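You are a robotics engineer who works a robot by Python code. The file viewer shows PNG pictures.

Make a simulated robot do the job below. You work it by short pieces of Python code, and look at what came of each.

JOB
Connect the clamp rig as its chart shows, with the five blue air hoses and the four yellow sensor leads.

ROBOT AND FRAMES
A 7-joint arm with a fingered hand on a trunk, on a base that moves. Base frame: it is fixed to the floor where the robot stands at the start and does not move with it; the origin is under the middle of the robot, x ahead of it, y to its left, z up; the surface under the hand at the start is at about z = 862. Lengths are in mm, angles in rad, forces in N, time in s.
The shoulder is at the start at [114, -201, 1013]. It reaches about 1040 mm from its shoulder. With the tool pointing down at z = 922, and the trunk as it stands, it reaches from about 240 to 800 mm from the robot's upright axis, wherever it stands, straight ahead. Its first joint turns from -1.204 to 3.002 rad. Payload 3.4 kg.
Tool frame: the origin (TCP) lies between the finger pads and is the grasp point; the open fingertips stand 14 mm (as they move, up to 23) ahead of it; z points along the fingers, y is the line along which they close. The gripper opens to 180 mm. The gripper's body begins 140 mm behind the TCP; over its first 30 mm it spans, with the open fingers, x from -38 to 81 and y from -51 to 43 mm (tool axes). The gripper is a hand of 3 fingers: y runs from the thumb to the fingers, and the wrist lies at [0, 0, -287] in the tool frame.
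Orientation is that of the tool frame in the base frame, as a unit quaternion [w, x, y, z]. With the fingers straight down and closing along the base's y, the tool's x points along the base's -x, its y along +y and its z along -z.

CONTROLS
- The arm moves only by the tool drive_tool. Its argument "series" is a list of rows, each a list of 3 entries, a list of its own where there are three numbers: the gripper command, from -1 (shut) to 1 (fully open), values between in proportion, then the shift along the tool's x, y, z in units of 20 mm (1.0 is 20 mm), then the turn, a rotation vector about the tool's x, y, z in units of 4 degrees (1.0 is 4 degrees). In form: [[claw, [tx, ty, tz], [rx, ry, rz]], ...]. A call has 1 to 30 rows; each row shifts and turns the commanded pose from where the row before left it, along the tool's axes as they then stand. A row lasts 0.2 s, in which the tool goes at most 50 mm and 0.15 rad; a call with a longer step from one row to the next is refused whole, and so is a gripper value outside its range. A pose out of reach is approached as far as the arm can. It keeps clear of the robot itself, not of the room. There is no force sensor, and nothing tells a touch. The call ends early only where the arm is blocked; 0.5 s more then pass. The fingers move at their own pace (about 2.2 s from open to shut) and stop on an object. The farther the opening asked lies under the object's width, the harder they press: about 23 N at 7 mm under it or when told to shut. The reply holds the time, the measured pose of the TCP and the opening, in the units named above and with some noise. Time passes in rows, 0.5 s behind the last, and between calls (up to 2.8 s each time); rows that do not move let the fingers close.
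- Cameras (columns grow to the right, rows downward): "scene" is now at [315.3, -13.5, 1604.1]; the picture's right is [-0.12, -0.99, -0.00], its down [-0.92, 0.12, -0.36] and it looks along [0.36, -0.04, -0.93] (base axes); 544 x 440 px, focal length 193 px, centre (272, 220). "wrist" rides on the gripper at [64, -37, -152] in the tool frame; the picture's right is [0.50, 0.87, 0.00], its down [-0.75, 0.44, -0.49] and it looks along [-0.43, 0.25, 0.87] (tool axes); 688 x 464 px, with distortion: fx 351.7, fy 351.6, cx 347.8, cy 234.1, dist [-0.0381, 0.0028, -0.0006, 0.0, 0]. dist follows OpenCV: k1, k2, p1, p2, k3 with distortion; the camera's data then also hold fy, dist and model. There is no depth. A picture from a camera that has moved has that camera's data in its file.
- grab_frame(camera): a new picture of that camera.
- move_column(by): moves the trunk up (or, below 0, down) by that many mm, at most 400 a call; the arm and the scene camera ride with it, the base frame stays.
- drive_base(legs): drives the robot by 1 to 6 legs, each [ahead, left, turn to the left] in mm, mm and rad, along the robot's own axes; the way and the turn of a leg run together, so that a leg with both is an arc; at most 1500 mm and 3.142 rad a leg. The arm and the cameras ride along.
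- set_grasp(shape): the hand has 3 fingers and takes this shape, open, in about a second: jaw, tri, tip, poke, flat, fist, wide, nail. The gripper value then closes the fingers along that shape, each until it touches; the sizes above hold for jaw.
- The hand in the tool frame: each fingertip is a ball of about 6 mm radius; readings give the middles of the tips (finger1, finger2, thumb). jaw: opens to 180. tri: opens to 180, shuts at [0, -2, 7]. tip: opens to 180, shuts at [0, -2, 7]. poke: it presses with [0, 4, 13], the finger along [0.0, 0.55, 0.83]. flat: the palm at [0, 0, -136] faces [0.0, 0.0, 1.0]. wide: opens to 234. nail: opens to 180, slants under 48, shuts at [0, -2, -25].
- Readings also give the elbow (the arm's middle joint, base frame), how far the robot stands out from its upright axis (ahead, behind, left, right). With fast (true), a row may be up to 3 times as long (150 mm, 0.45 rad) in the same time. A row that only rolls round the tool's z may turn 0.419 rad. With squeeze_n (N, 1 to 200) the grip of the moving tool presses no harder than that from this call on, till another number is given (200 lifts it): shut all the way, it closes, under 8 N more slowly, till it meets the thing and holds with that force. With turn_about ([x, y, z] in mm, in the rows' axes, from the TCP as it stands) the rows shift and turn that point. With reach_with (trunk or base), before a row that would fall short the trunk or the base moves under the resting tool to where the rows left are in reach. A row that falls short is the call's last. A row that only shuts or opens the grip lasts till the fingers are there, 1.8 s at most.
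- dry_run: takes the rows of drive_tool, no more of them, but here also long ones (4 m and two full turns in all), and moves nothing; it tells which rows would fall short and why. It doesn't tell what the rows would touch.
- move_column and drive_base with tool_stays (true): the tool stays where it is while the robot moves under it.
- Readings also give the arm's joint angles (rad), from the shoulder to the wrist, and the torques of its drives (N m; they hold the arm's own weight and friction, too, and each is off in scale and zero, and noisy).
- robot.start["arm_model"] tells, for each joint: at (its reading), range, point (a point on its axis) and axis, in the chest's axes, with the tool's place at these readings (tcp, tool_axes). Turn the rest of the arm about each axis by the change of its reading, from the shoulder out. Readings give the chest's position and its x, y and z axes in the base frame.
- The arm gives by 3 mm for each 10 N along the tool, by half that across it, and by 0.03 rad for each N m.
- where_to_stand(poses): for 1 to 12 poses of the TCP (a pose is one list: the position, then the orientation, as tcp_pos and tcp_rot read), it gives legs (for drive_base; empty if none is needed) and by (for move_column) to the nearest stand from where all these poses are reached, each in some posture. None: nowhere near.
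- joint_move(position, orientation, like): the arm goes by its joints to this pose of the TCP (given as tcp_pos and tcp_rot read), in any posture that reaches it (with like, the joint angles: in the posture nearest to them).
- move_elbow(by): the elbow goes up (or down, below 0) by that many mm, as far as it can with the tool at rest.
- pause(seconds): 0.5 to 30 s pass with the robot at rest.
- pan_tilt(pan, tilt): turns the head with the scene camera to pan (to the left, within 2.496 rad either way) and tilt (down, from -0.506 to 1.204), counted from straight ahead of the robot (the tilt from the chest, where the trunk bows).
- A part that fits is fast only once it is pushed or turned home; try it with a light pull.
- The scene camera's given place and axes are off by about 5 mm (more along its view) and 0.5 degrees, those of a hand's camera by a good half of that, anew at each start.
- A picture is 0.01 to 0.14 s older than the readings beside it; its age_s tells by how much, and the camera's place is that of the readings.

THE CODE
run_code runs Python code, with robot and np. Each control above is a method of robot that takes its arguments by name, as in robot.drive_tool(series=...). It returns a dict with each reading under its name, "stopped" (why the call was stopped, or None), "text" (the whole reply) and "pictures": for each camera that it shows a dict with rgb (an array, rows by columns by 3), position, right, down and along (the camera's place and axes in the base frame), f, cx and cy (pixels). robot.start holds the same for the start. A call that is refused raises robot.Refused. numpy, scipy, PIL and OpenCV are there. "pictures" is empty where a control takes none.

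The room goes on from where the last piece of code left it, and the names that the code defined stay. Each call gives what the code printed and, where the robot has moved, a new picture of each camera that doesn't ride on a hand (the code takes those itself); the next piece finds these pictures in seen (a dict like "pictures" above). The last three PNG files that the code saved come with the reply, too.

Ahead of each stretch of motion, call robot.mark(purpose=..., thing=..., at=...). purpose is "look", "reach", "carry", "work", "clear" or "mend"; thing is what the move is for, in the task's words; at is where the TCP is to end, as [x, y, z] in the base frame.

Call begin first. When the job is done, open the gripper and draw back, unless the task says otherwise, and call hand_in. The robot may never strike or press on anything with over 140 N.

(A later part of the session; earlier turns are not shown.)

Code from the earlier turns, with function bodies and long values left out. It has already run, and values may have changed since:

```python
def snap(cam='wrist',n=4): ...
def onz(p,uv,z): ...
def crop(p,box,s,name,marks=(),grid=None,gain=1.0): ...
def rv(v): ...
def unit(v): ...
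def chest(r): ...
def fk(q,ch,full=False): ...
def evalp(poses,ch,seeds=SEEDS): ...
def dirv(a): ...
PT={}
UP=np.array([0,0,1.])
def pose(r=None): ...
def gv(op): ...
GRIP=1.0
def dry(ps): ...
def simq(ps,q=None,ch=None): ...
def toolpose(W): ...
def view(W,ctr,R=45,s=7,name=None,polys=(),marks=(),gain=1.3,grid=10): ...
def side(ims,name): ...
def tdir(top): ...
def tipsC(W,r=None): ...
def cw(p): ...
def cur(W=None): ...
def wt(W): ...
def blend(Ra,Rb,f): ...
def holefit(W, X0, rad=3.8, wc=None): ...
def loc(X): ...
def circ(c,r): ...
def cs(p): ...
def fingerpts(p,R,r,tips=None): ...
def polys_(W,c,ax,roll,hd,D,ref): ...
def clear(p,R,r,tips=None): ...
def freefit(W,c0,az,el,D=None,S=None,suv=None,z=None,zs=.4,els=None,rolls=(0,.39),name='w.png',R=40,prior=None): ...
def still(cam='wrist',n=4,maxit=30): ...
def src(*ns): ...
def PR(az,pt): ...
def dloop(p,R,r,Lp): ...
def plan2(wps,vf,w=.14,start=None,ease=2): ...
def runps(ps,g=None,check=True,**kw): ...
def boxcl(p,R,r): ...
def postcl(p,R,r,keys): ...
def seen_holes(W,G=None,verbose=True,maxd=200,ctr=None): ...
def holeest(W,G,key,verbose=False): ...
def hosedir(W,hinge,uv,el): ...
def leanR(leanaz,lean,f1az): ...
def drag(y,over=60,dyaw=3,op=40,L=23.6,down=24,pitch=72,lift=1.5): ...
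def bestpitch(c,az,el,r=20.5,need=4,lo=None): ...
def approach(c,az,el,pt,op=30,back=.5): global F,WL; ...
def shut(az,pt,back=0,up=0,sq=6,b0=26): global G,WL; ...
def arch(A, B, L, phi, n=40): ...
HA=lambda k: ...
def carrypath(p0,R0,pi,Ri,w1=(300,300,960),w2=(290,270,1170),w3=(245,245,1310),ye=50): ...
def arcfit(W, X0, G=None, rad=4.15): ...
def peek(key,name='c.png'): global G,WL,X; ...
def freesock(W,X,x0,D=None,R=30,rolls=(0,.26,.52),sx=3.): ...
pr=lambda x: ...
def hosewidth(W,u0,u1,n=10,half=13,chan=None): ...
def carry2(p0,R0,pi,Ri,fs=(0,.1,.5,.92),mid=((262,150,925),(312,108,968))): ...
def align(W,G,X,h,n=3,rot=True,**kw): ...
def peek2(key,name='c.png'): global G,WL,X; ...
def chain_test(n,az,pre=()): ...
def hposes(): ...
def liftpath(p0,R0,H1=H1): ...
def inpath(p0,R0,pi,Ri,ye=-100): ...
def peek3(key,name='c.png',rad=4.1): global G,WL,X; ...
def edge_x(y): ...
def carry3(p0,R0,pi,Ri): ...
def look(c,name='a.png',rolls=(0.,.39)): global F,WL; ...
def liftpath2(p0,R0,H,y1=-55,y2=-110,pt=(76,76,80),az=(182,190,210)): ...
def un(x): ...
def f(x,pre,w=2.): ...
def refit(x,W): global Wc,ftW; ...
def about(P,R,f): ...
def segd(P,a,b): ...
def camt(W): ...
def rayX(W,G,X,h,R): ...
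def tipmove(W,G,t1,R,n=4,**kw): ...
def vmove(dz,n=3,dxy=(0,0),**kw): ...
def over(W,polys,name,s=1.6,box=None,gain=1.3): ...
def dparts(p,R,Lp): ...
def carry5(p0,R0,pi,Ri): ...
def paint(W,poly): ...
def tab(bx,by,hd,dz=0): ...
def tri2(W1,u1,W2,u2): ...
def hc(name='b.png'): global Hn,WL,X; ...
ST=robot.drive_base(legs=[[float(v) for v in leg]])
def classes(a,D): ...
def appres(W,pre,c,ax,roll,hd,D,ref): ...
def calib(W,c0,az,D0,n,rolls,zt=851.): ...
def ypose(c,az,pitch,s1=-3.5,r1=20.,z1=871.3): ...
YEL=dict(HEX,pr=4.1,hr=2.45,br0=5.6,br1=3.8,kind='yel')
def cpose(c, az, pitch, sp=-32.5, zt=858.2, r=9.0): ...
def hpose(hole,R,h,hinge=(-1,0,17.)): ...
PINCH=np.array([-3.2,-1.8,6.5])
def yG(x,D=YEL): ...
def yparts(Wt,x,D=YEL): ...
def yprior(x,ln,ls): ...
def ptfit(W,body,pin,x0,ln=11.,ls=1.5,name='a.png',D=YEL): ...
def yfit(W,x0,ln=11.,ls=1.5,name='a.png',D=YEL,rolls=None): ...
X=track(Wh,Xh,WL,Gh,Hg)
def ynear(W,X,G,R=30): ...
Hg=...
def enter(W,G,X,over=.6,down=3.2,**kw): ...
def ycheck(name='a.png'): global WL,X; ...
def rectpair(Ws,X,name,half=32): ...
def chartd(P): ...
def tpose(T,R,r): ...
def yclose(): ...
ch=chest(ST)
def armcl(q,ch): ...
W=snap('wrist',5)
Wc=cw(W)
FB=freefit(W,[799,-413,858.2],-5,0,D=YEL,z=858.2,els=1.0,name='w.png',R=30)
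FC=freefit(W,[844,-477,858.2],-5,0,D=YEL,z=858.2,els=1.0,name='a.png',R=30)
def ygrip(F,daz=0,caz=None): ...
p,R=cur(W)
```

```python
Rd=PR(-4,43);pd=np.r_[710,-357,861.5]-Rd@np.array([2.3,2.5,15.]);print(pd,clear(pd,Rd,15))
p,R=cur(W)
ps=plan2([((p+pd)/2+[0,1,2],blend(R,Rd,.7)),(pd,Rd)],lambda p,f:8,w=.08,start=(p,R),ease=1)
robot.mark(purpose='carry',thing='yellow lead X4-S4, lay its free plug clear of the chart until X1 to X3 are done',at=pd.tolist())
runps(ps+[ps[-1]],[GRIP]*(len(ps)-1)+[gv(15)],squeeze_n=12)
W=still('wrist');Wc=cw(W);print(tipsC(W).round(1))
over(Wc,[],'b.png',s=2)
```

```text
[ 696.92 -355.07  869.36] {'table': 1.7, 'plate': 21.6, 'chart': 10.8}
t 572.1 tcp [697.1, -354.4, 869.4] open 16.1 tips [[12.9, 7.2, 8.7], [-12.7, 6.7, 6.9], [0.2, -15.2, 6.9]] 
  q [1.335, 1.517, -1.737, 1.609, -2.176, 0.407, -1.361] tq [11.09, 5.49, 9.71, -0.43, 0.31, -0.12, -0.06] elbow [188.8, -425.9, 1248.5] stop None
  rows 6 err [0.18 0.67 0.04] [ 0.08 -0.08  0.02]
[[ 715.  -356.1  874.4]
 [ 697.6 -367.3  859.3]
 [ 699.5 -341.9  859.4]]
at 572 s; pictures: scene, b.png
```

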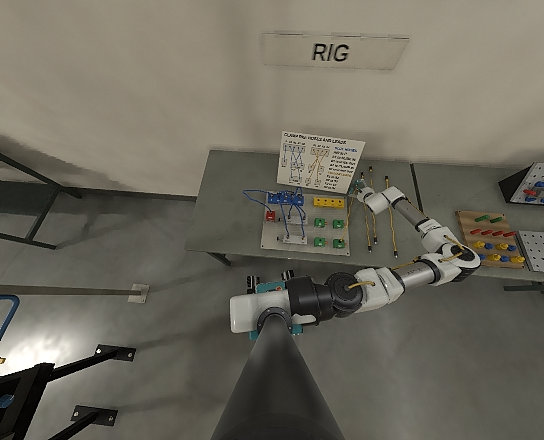

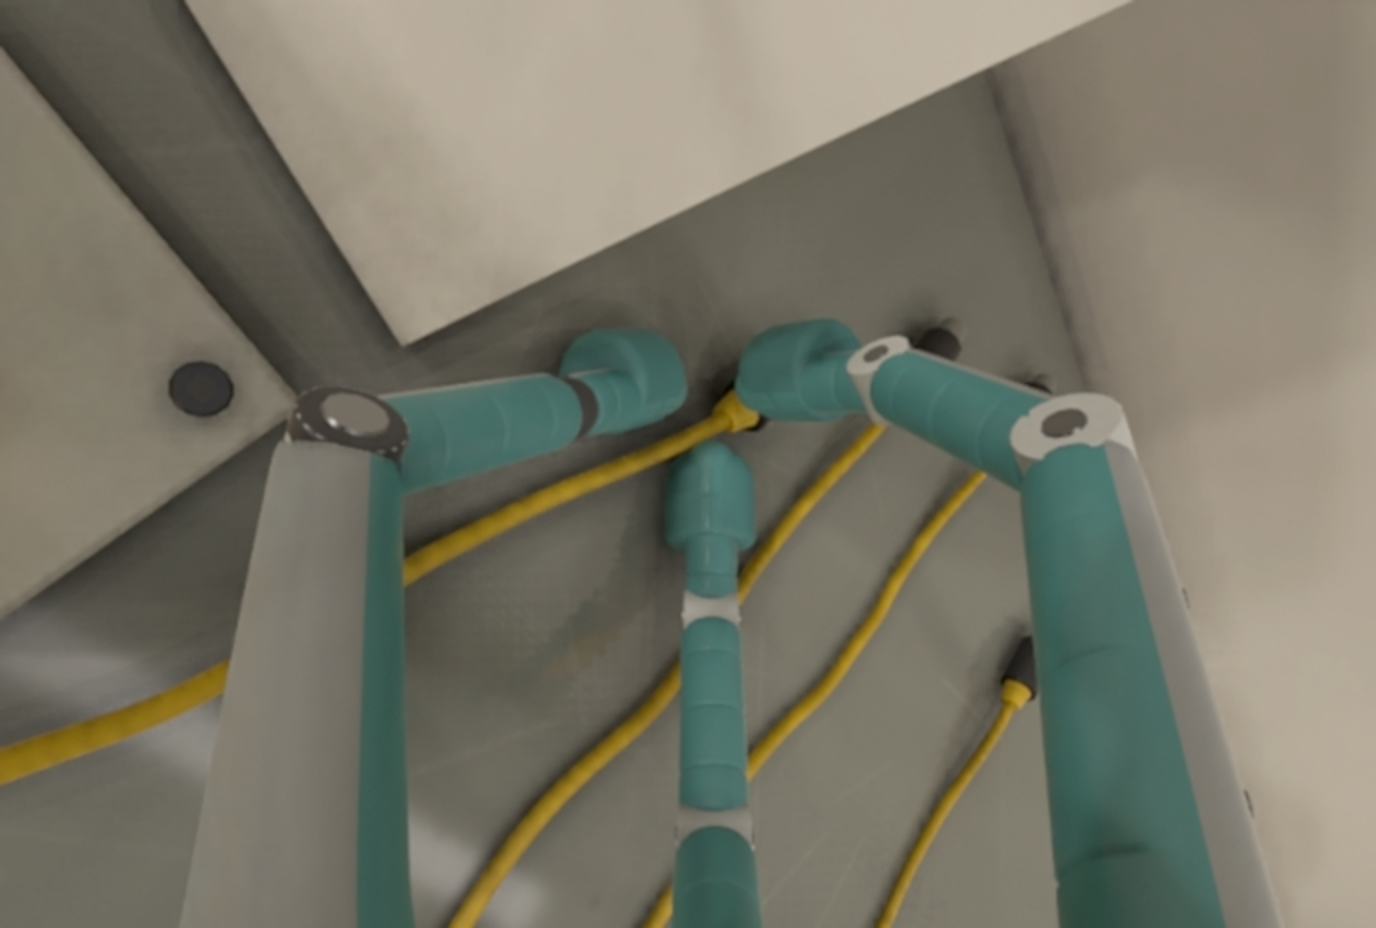

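```python
THING='yellow lead X1-S2, first plug'
pg,Rg=ygrip(FB,6)
p,R=cur(W)
ps=plan2([(p+[0,-2,26],R),((p+pg)/2+[0,-5,28],blend(R,Rg,.6)),(pg+[-3,0,22],Rg),(pg+[0,0,10],Rg)],lambda p,f:22 if .15<f<.8 else 12,w=.1,start=(p,R),ease=1)
for a,Ra in ps: print(a.round(0),clear(a,Ra,14))
robot.mark(purpose='reach',thing=THING,at=pg.tolist())
runps(ps,gv(15),squeeze_n=12)
W=still('wrist');Wc=cw(W);print(tipsC(W).round(1))
over(Wc,[],'b.png',s=2)
F=freefit(W,FB['c'],FB['az'],0,D=YEL,z=858.2,els=1.0)
```

```text
[ 698. -355.  870.] {'table': 2.2, 'plate': 22.6, 'chart': 11.0}
[ 698. -355.  875.] {'table': 7.4, 'chart': 12.0}
[ 700. -358.  885.] {'table': 17.5, 'chart': 15.0}
[ 709. -367.  895.] {'chart': 21.7}
[ 723. -381.  896.] {'chart': 30.3}
[ 737. -393.  894.] {'chart': 38.4}
[ 752. -405.  889.] {'table': 21.5}
[ 760. -410.  881.] {'table': 13.9}
[ 761. -410.  876.] {'table': 9.0}
t 574.8 tcp [759.9, -410.1, 875.5] open 16.1 tips [[11.8, 7.0, 8.9], [-12.7, 6.7, 6.9], [0.2, -15.2, 6.9]] 
  q [1.194, 1.412, -1.696, 1.232, -1.108, 0.246, -2.499] tq [13.94, 10.02, 8.91, -1.06, 0.62, -0.24, -0.07] elbow [221.5, -414.3, 1229.1] stop None
  rows 8 err [-1.53  0.   -0.87] [ 0.54 -0.33  0.23]
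[[ 776.8 -411.   880.1]
 [ 761.2 -423.3  865.7]
 [ 760.7 -397.9  866.1]]
  fit [794.35, -412.71, 858.31, -4.41, -0.22, -0.04, -0.02, -0.0] 0.0513
  fit [794.39, -412.75, 858.3, -4.48, -0.16, 0.47, -0.02, -0.0] 0.0515
at 575 s; pictures: scene, b.png, w.png
```

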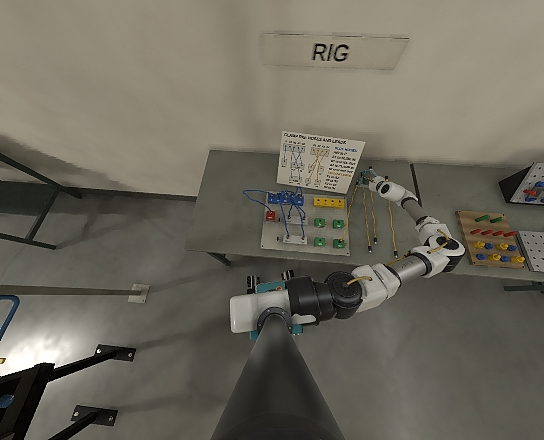

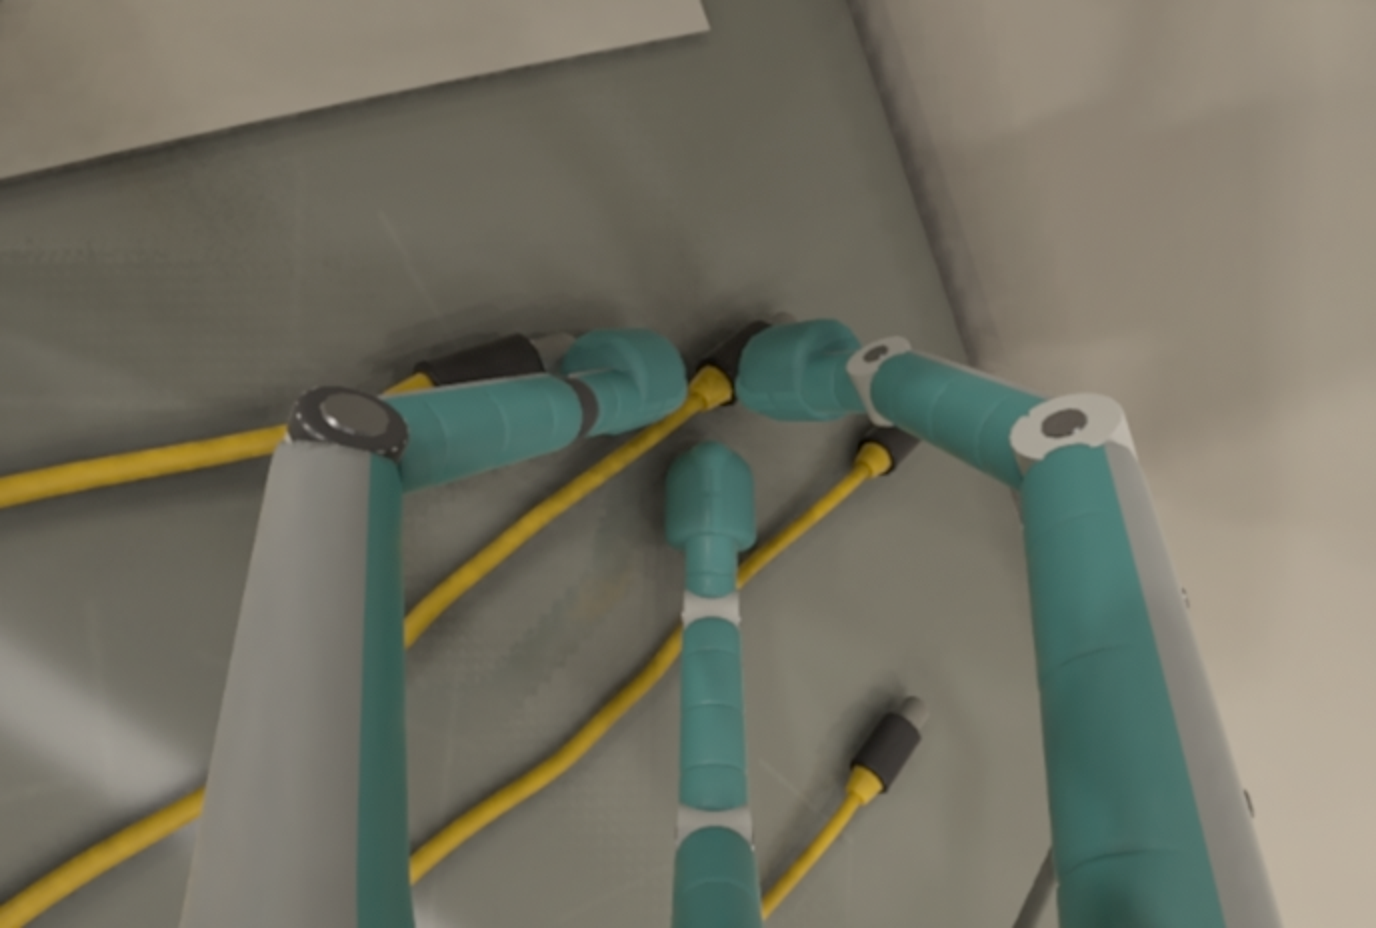

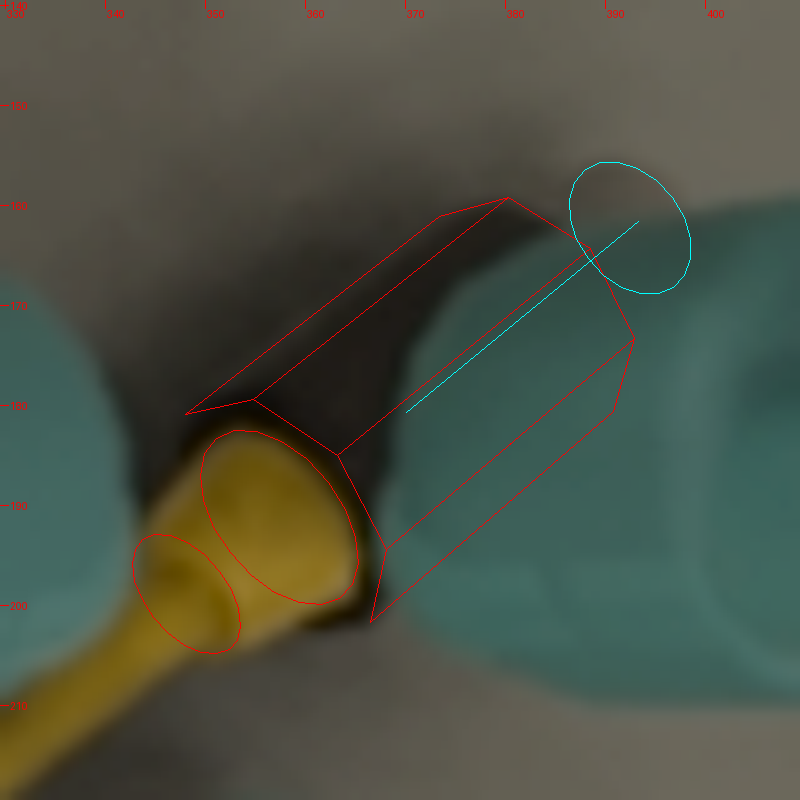

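```python
pa=[onz(Wc,uv,858.2) for uv in((200,200),(240,185),(281,177))];print(np.round(pa,1))
FD=freefit(W,onz(Wc,(444,374),858.2),-5,0,D=YEL,z=858.2,els=1.0,name='a.png',R=35)
pg,Rg=ygrip(F,6);print(pg,dloop(pg,Rg,14,np.array(pa))-4.7)
def ydown(pg,Rg,W):
    p,R=cur(W);e=pg+[0,0,1.2]
    ps=[(p,R),(np.r_[(p*.3+e*.7)[:2],p[2]*.65+e[2]*.35],blend(R,Rg,.7)),(np.r_[e[:2],p[2]*.2+e[2]*.8],Rg),(e,Rg),(e,Rg)]
    runps(ps,gv(15),squeeze_n=12);W=still('wrist');print(tipsC(W).round(1));return W
W=ydown(pg,Rg,W);Wc=cw(W)
crop(W,(290,140,430,260),7,None,gain=1.5,grid=10).save('b.png')
```

```text
[[ 711.4 -365.8  858.2]
 [ 729.2 -370.7  858.2]
 [ 748.2 -379.2  858.2]]
  fit [765.56, -558.38, 858.19, -5.98, -0.35, 0.11, -0.22, 0.35] 0.0293
  fit [765.59, -558.49, 858.2, -6.17, -0.2, 0.41, -0.22, 0.36] 0.0291
[ 761.89 -410.42  866.37] -3.7
t 576.1 tcp [760.3, -410.2, 868.6] open 16.1 tips [[11.8, 7.0, 8.9], [-12.7, 6.7, 6.9], [0.2, -15.2, 6.9]] 
  q [1.18, 1.4, -1.7, 1.223, -1.107, 0.23, -2.503] tq [13.97, 10.14, 8.96, -1.85, 0.63, -0.32, -0.12] elbow [226.5, -409.5, 1227.2] stop None
  rows 4 err [-1.59  0.22  1.03] [ 0.12 -0.29 -0.13]
[[ 777.3 -410.   872.4]
 [ 761.6 -422.4  858.1]
 [ 761.1 -397.   858.2]]
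at 576 s; pictures: scene, a.png, b.png
```

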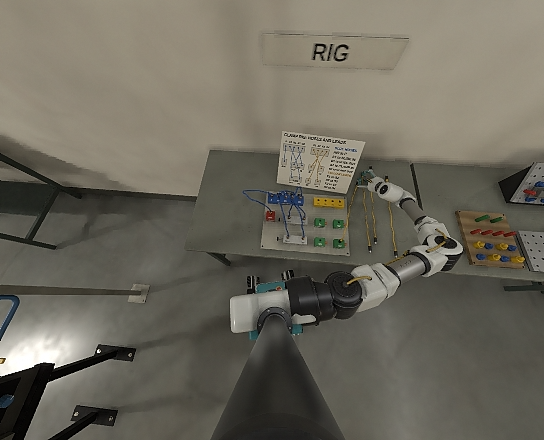

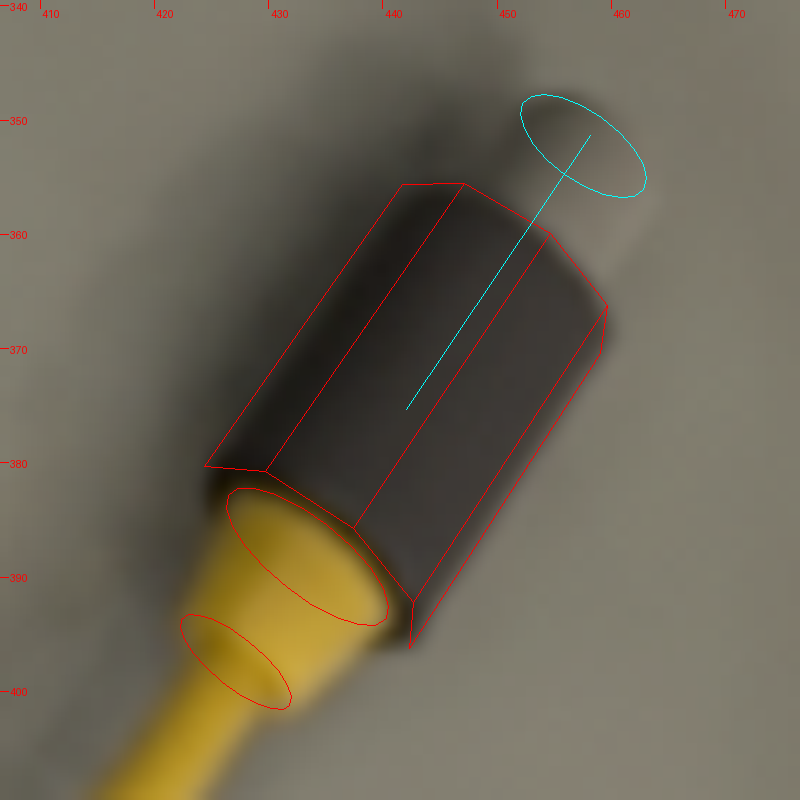

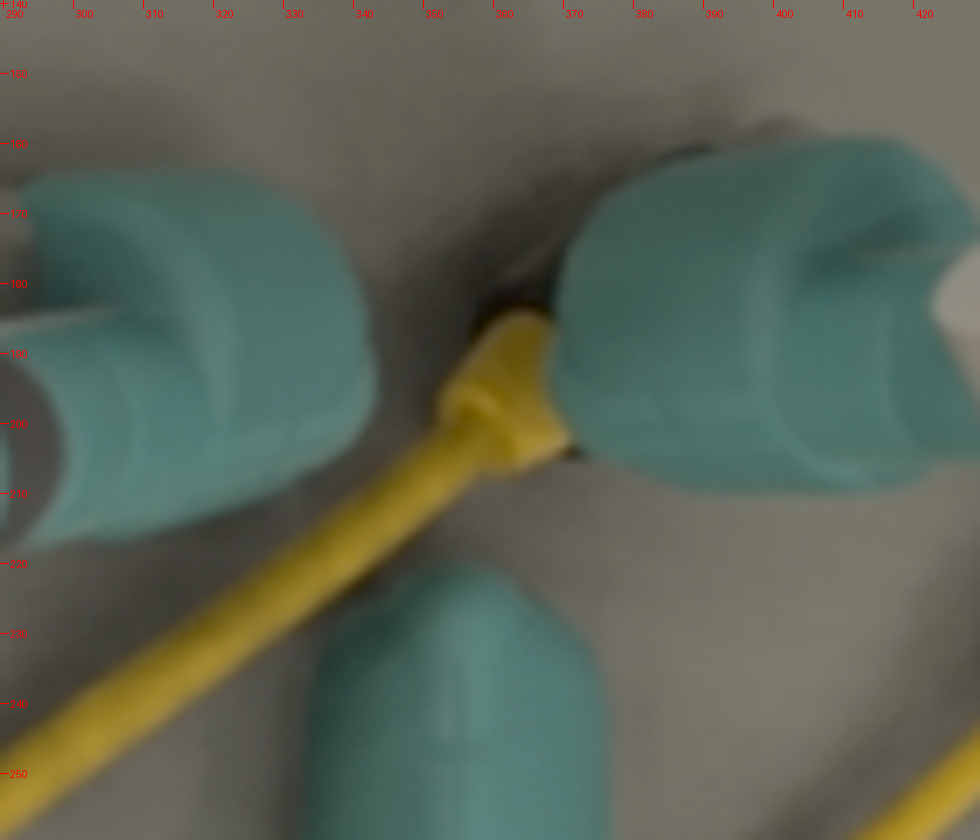

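```python
yclose()
robot.mark(purpose='carry',thing='yellow lead X1-S2, plug to X1',at=(loc(PT['X1'])+[0,-8,55]).tolist())
vmove(16,3,dxy=(-2,0))
def ylook():
    global W,Wc
    W=still('wrist');Wc=cw(W);print(tipsC(W).round(1));Wt=wt(W)
    side([crop(W,(290,130,440,260),6,None,gain=1.5,grid=10),view(Wt,Hg['c'],36,10.8,None,polys=polys_(Wt,*yparts(Wt,Hg['x'])),gain=1.6,grid=5)],'a.png')
ylook()
```

```text
t 577.3 tcp [760.9, -410.6, 867.8] open 0.1 tips [[5.9, 4.2, 8.1], [-6.9, 5.1, 9.1], [0.1, -7.0, 8.1]] 
  q [1.171, 1.398, -1.695, 1.218, -1.091, 0.229, -2.519] tq [12.86, 9.25, 8.85, -2.01, 0.72, -0.28, -0.18] elbow [224.3, -413.2, 1225.4] stop None
t 578.4 tcp [759.9, -409.6, 882.0] open 0.1 tips [[3.5, 3.5, 6.5], [-5.4, 3.4, 7.7], [0.2, -4.4, 7.4]] 
  q [1.216, 1.417, -1.7, 1.239, -1.171, 0.264, -2.445] tq [13.93, 9.54, 9.2, -1.28, 0.64, -0.26, -0.11] elbow [220.1, -416.0, 1230.3] stop None
[[ 769.8 -411.5  880.6]
 [ 765.5 -416.   874.1]
 [ 765.7 -406.4  875. ]]
at 578 s; pictures: scene, a.png
```

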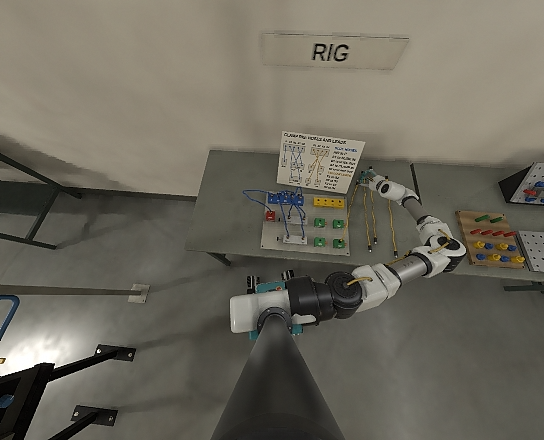

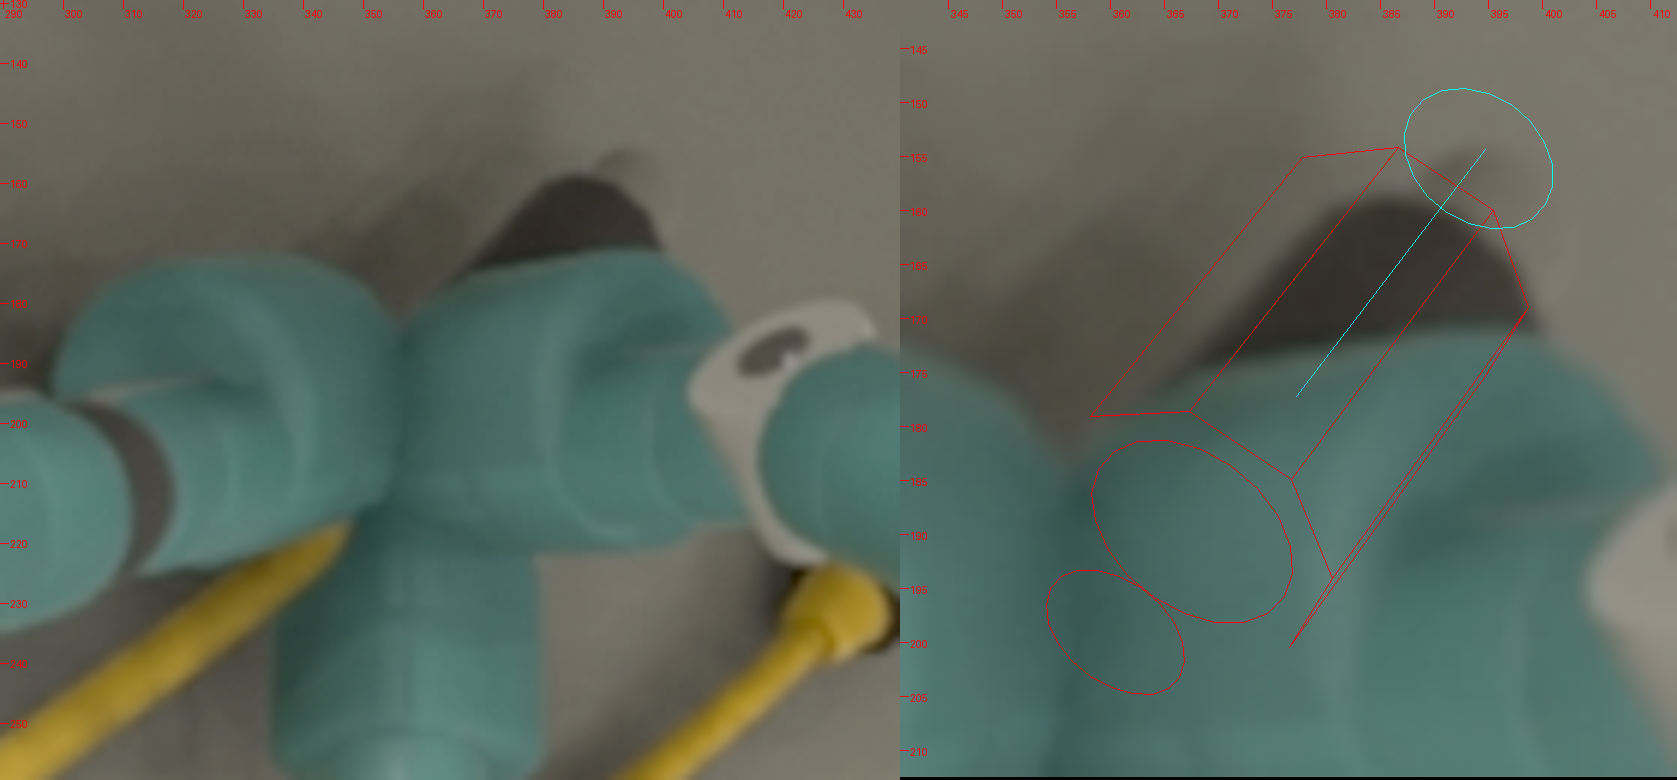

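```python
key='X1';hole=loc(PT[key]);Ri=leanR(285,35,285);ph,_=hpose(hole,Ri,20,hinge=(2.3,2.5,15))
p,R=cur(W)
wps=[(p+[-8,0,45],R),(np.array([715,-405,1000.]),blend(R,Ri,.2)),(np.array([625,-310,1060.]),blend(R,Ri,.6)),(np.array([598,-170,1040.]),Ri),(ph+[0,-4,35],Ri),(ph,Ri)]
ps=plan2(wps,lambda p,f:20 if f<.1 else(42 if f<.8 else 18),w=.12,start=(p,R))
Q=simq(ps);NB=np.array([351,-376,858.])
for (a,Ra),(q,e,er,) in list(zip(ps,[(x[0],x[1],x[2]) for x in Q]))[::2]:
    print(a.round(0),q.round(2),round(e,1),clear(a,Ra,7),armcl(q,chest(ST)),'dist',round(np.linalg.norm(a-NB)),(Ra@Hg['ax']).round(2))
print(dry(ps),len(ps),edge_x(np.array([-374,-420,-506])))
```

```text
[ 761. -410.  882.] [ 1.16  1.4  -1.64  1.21 -1.14  0.27 -2.49] 0.0 {'table': 16.9} 128.0 dist 412 [ 0.99  0.05 -0.13]
[ 757. -410.  901.] [ 1.16  1.43 -1.57  1.24 -1.25  0.33 -2.39] 0.0 {} 137.0 dist 410 [ 0.99  0.04 -0.14]
[ 740. -408.  952.] [ 1.28  1.49 -1.52  1.31 -1.45  0.58 -2.12] 0.0 {} 162.0 dist 401 [ 0.98 -0.02 -0.22]
[ 714. -398.  993.] [ 1.38  1.49 -1.43  1.34 -1.53  0.91 -1.88] 0.0 {} 179.0 dist 388 [ 0.92 -0.11 -0.38]
[ 686. -374. 1018.] [ 1.45  1.46 -1.38  1.34 -1.54  1.18 -1.67] 0.0 {} 186.0 dist 372 [ 0.83 -0.18 -0.53]
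[ 658. -344. 1038.] [ 1.5   1.42 -1.35  1.33 -1.51  1.4  -1.48] 0.0 {} 194.0 dist 357 [ 0.7  -0.22 -0.68]
[ 635. -309. 1049.] [ 1.53  1.37 -1.36  1.29 -1.44  1.55 -1.28] 0.0 {} 195.0 dist 349 [ 0.56 -0.22 -0.8 ]
[ 619. -270. 1052.] [ 1.55  1.32 -1.4   1.26 -1.33  1.64 -1.09] 0.0 {} 185.0 dist 348 [ 0.4  -0.19 -0.9 ]
[ 609. -226. 1048.] [ 1.54  1.28 -1.45  1.23 -1.19  1.66 -0.9 ] 0.0 {} 165.0 dist 354 [ 0.23 -0.12 -0.97]
[ 601. -175. 1036.] [ 1.5   1.24 -1.5   1.23 -1.03  1.62 -0.71] 0.0 {} 143.0 dist 367 [ 0.06 -0.03 -1.  ]
[ 602. -135. 1004.] [ 1.44  1.21 -1.53  1.27 -0.99  1.52 -0.65] 0.0 {} 128.0 dist 378 [ 0.02  0.   -1.  ]
[ 603. -126.  976.] [ 1.4   1.19 -1.54  1.27 -0.98  1.47 -0.67] 0.0 {} 116.0 dist 374 [ 0.02  0.   -1.  ]
every row is in reach
fingertips at the last pose, as now bent (base frame): [[601.0, -124.0, 961.0], [594.0, -120.0, 964.0], [604.0, -117.0, 964.0]] 24 [239.97 235.78 227.95]
at 578 s; pictures: scene
```

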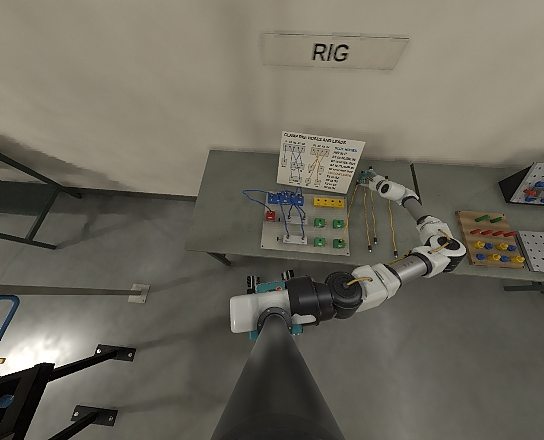

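```python
wps=[(p+[-6,0,45],R),(np.array([730,-408,1005.]),blend(R,Ri,.2)),(np.array([650,-310,1068.]),blend(R,Ri,.6)),(np.array([612,-170,1045.]),Ri),(ph+[2,-4,35],Ri),(ph,Ri)]
ps=plan2(wps,lambda p,f:20 if f<.1 else(42 if f<.8 else 18),w=.12,start=(p,R))
print(min(chartd(fingerpts(a,Ra,7)) for a,Ra in ps))
runps(ps,[GRIP]*3+[-1]*(len(ps)-4),squeeze_n=12)
W=still('wrist');Wc=cw(W);S=snap('scene',8)
over(Wc,[(circ(hole,5.2),'red')],'b.png',s=2)
crop(S,(300,155,410,270),9,None,gain=1.4,grid=5).save('s.png')
Wt=wt(W);view(Wt,Hg['c'],36,11.5,'a.png',gain=1.6,grid=5)
```

```text
51.564954661611935
t 583.8 tcp [601.8, -121.0, 971.3] open 0.1 tips [[3.2, 3.8, 6.3], [-4.5, 5.0, 8.1], [0.2, -4.4, 7.4]] 
  q [1.408, 1.204, -1.574, 1.309, -0.979, 1.436, -0.653] tq [18.7, 4.26, 9.73, -0.13, 1.03, 0.25, -0.09] elbow [298.5, -377.7, 1240.2] stop None
  rows 24 err [-1.29  4.33  1.17] [-0.22  0.21  0.07]
at 584 s; pictures: scene, b.png, s.png, a.png
```

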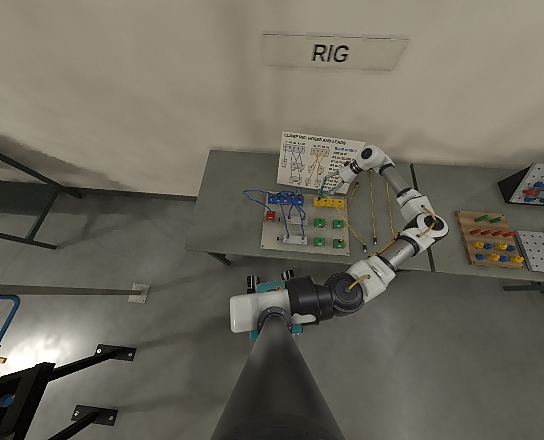

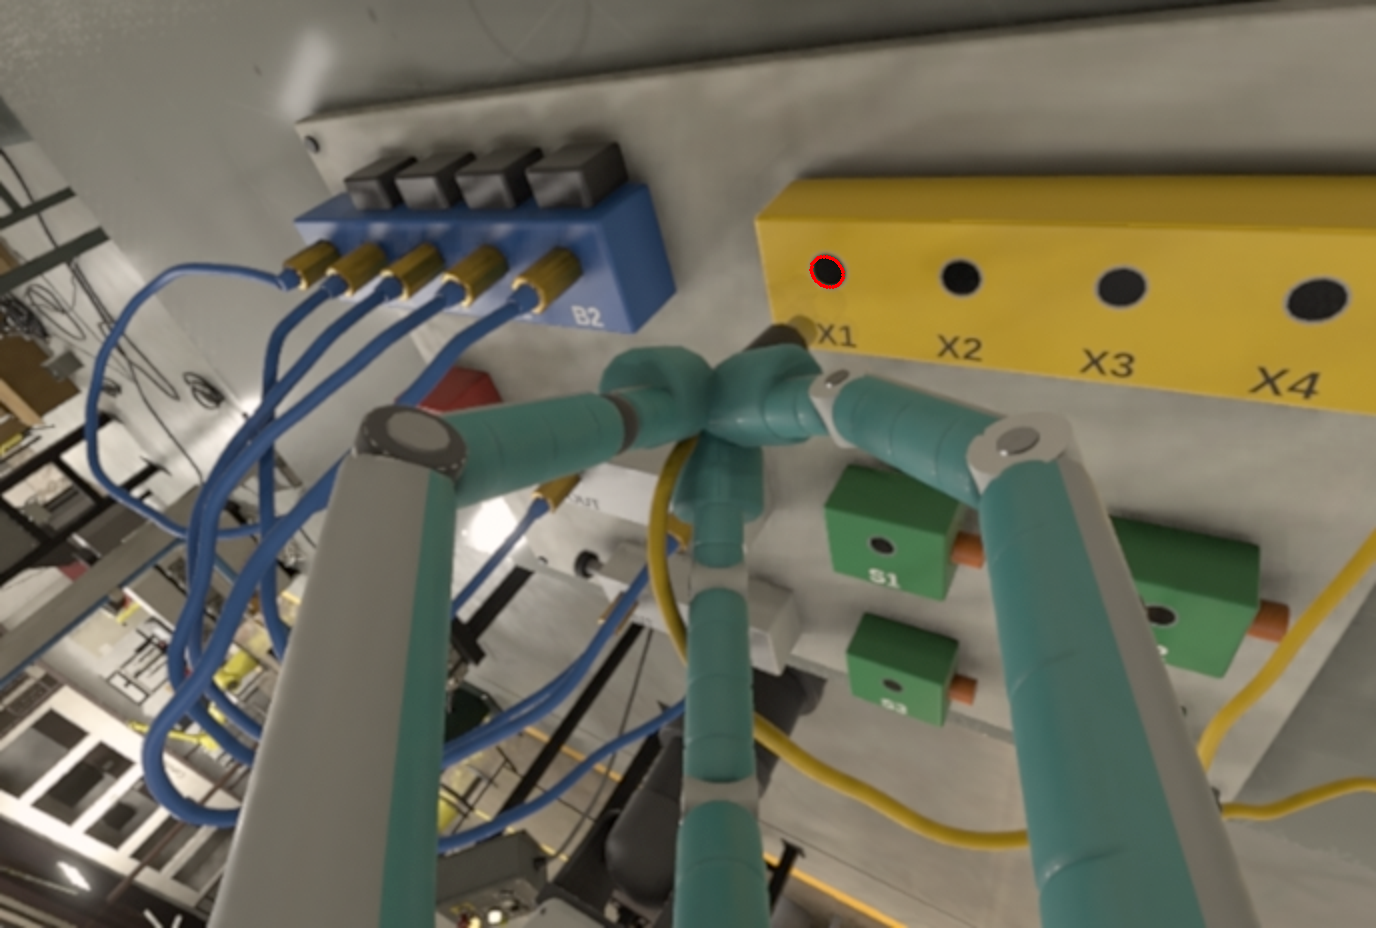

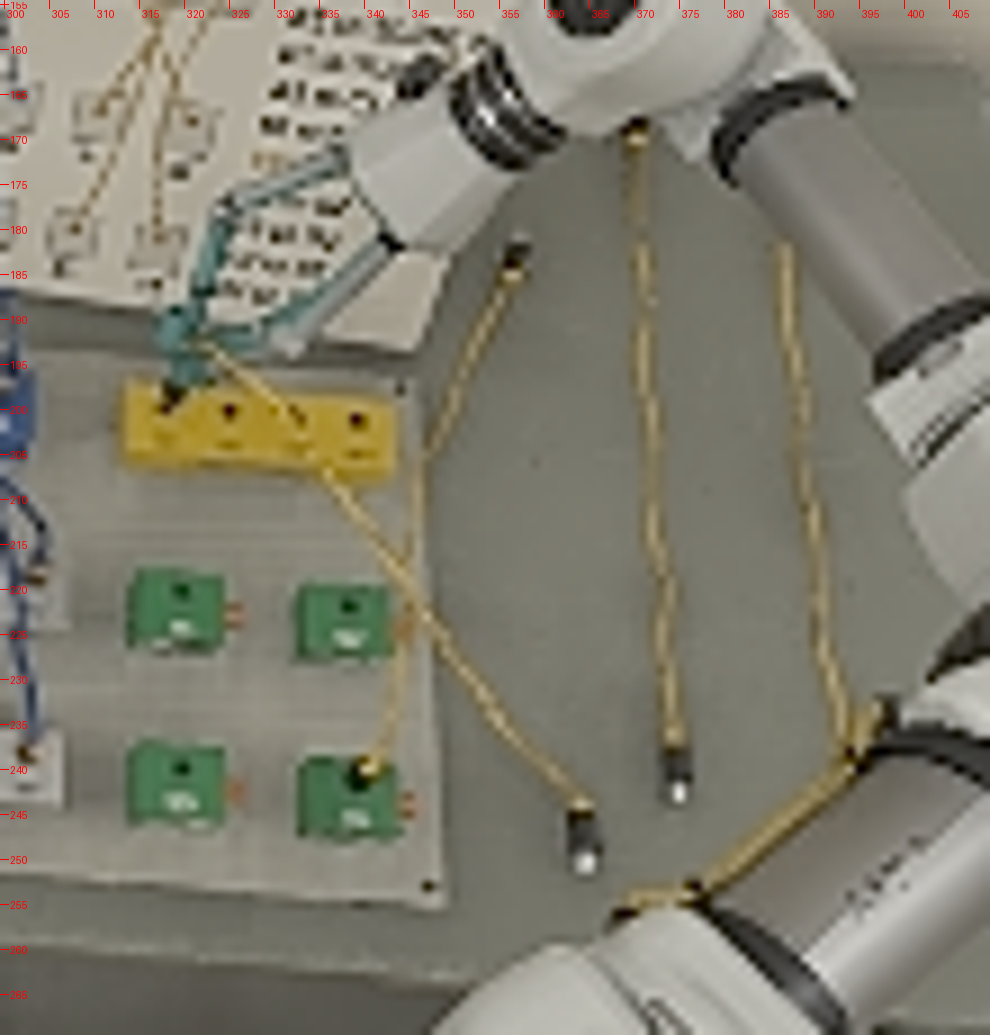

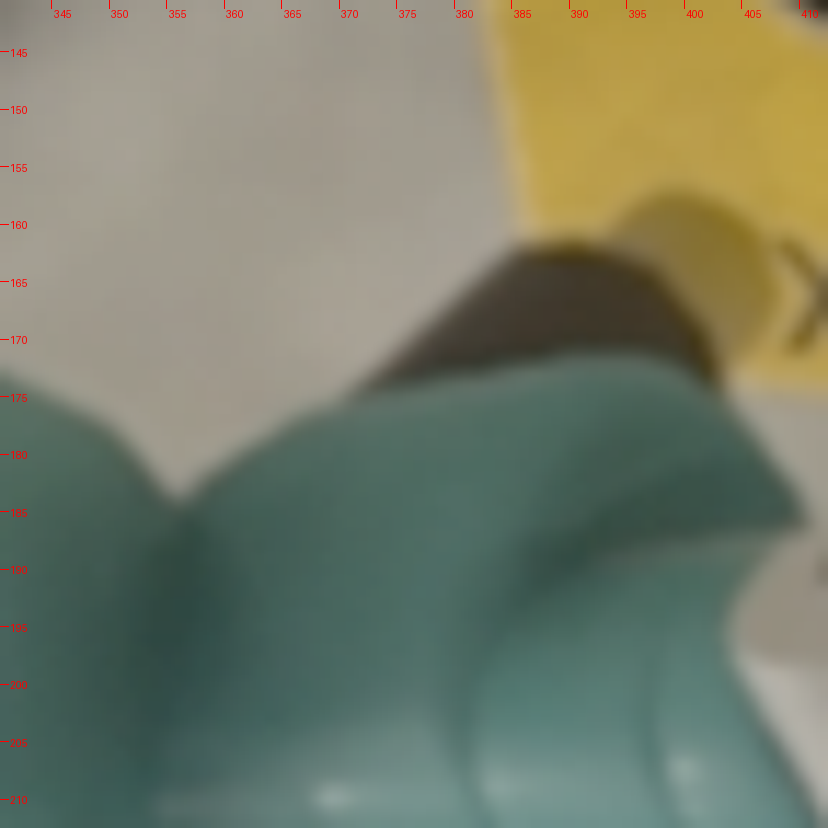

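```python
def pp(pts,u0,v0,x0=52,y0=52,s=11.5): return [(u0+(x-x0)/s,v0+(y-y0)/s) for x,y in pts]
HgA=Hg
W=snap('wrist',5)
Xh,rr,n_,uv=holefit(W,hole,5.2);print(Xh,rr,n_,Xh-hole)
for k in('X2','X3','X4'): h_=holefit(W,loc(PT[k]),5.2);print(k,h_[0]-loc(PT[k]),h_[1])
Hg=ptfit(W,pp([(365,380),(400,347),(440,310),(480,272),(515,247),(565,238),(620,250),(665,275),(700,320),(722,365)],345,145),pp([(615,222),(645,198),(675,191),(715,200),(750,222),(774,260),(780,295),(768,328),(745,352)],345,145),HgA['x'])
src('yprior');print(PINCH,ST['fingertips'])
```

```text
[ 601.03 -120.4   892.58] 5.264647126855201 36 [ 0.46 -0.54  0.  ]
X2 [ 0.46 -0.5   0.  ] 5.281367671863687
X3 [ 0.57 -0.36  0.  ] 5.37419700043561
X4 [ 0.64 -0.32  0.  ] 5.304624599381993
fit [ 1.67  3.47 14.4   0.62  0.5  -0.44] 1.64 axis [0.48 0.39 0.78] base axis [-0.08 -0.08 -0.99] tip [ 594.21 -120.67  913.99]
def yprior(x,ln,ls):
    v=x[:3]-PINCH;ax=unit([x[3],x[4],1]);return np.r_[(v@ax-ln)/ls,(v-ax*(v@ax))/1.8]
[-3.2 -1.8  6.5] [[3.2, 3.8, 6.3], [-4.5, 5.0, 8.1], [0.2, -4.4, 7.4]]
at 584 s; pictures: a.png
```

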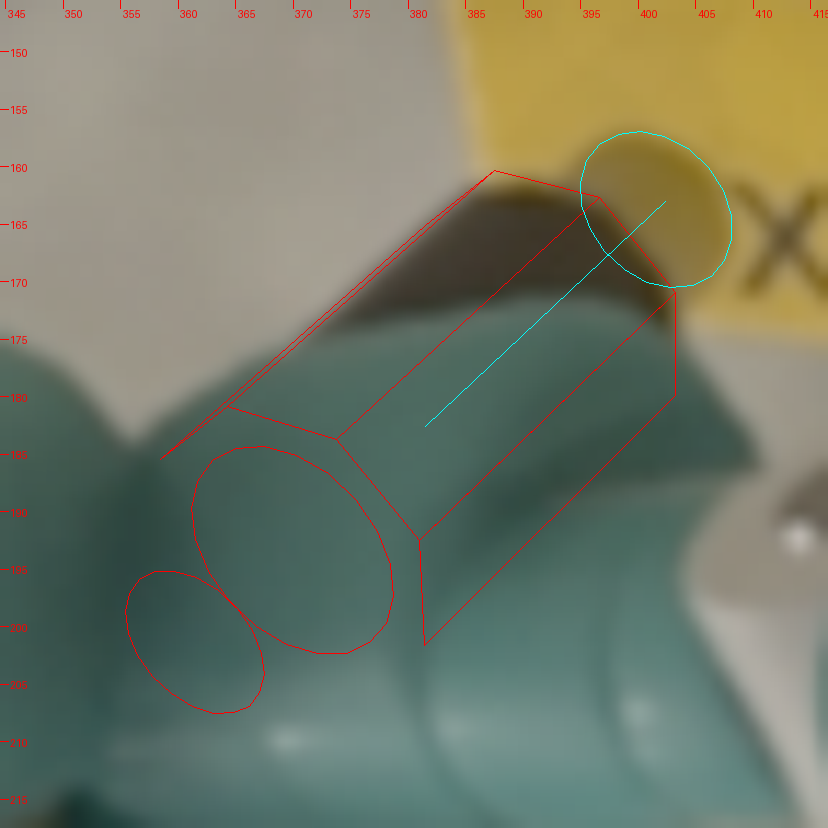

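```python
def upright(W,G,f=1.):
    a,Ra=toolpose(W);ax=Ra@G['ax'];v=np.cross(ax,-UP);return rv(unit(v)*np.arcsin(np.linalg.norm(v))*f)@Ra
Wh,Gh=W,Hg
Ri=upright(W,Hg,.9);print(Ri[:,2])
robot.mark(purpose='work',thing='yellow lead X1-S2, push the plug into X1',at=(Xh-Ri@Hg['tip']-[0,0,11]).tolist())
tipmove(W,Hg,rayX(W,Hg,Xh,8,Ri)+[0,0,8],Ri,n=4,squeeze_n=18)
Rh=ST
WL=still('wrist');ycheck()
```

```text
[-0.09  0.61 -0.79]
t 585.9 tcp [608.7, -133.0, 958.3] open 0.1 tips [[1.5, 2.9, 6.2], [-4.5, 5.0, 8.1], [0.2, -4.4, 7.4]] 
  q [1.337, 1.239, -1.553, 1.293, -0.913, 1.363, -0.792] tq [17.43, 4.86, 9.71, -0.68, 1.09, 0.28, -0.11] elbow [284.1, -382.7, 1233.7] stop None
track [-0.25  0.75  0.  ] F [0. 0. 0.]
tip-hole [ 5.47 -6.93  7.93] axis [-0.01 -0.01 -1.  ]
at 586 s; pictures: scene, a.png
```

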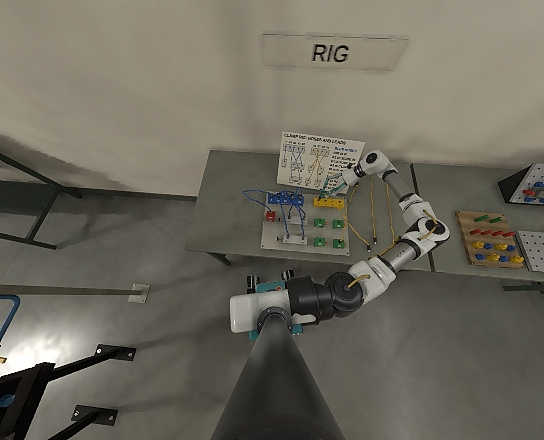

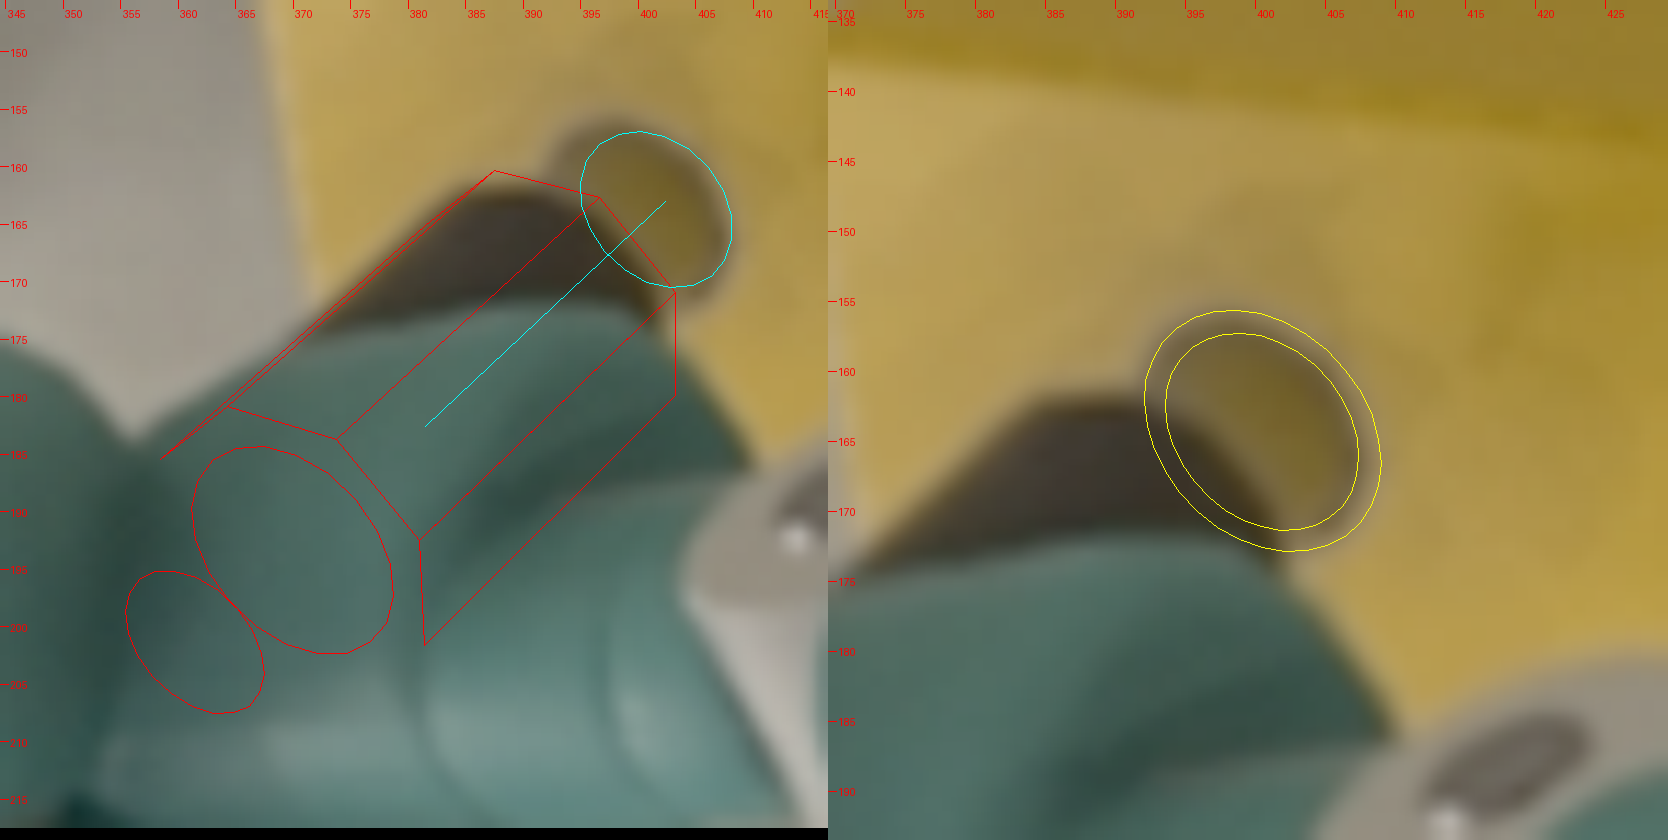

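```python
pin0=np.array(pp([(615,222),(645,198),(675,191),(715,200),(750,222),(774,260),(780,295),(768,328),(745,352)],345,145))
Hg=ptfit(WL,pp([(330,322),(380,265),(420,225),(460,192),(510,186),(565,197),(610,228),(645,270),(662,315)],345,150,6,52),pin0+[-1.4,.2],Hg['x'],name='b.png')
enter(WL,Hg,X)
ycheck()
```

```text
fit [ 1.12  3.9  14.43  0.61  0.46  0.27] 2.35 axis [0.48 0.37 0.79] base axis [ 0.    0.02 -1.  ] tip [ 606.12 -125.59  900.59]
t 587.1 tcp [602.3, -128.2, 947.9] open 0.1 tips [[1.5, 2.9, 6.2], [-4.5, 5.0, 8.1], [0.2, -4.4, 7.4]] 
  q [1.316, 1.248, -1.555, 1.319, -0.913, 1.332, -0.791] tq [15.42, 4.83, 8.35, -0.55, 0.34, 0.12, -0.17] elbow [283.3, -389.1, 1229.9] stop None
track [-0.25  1.5   0.  ] F [-0.16 -0.37  3.69]
tip-hole [-0.31 -0.4  -1.49] axis [ 0.01  0.02 -1.  ]
at 587 s; pictures: scene, b.png, a.png
```

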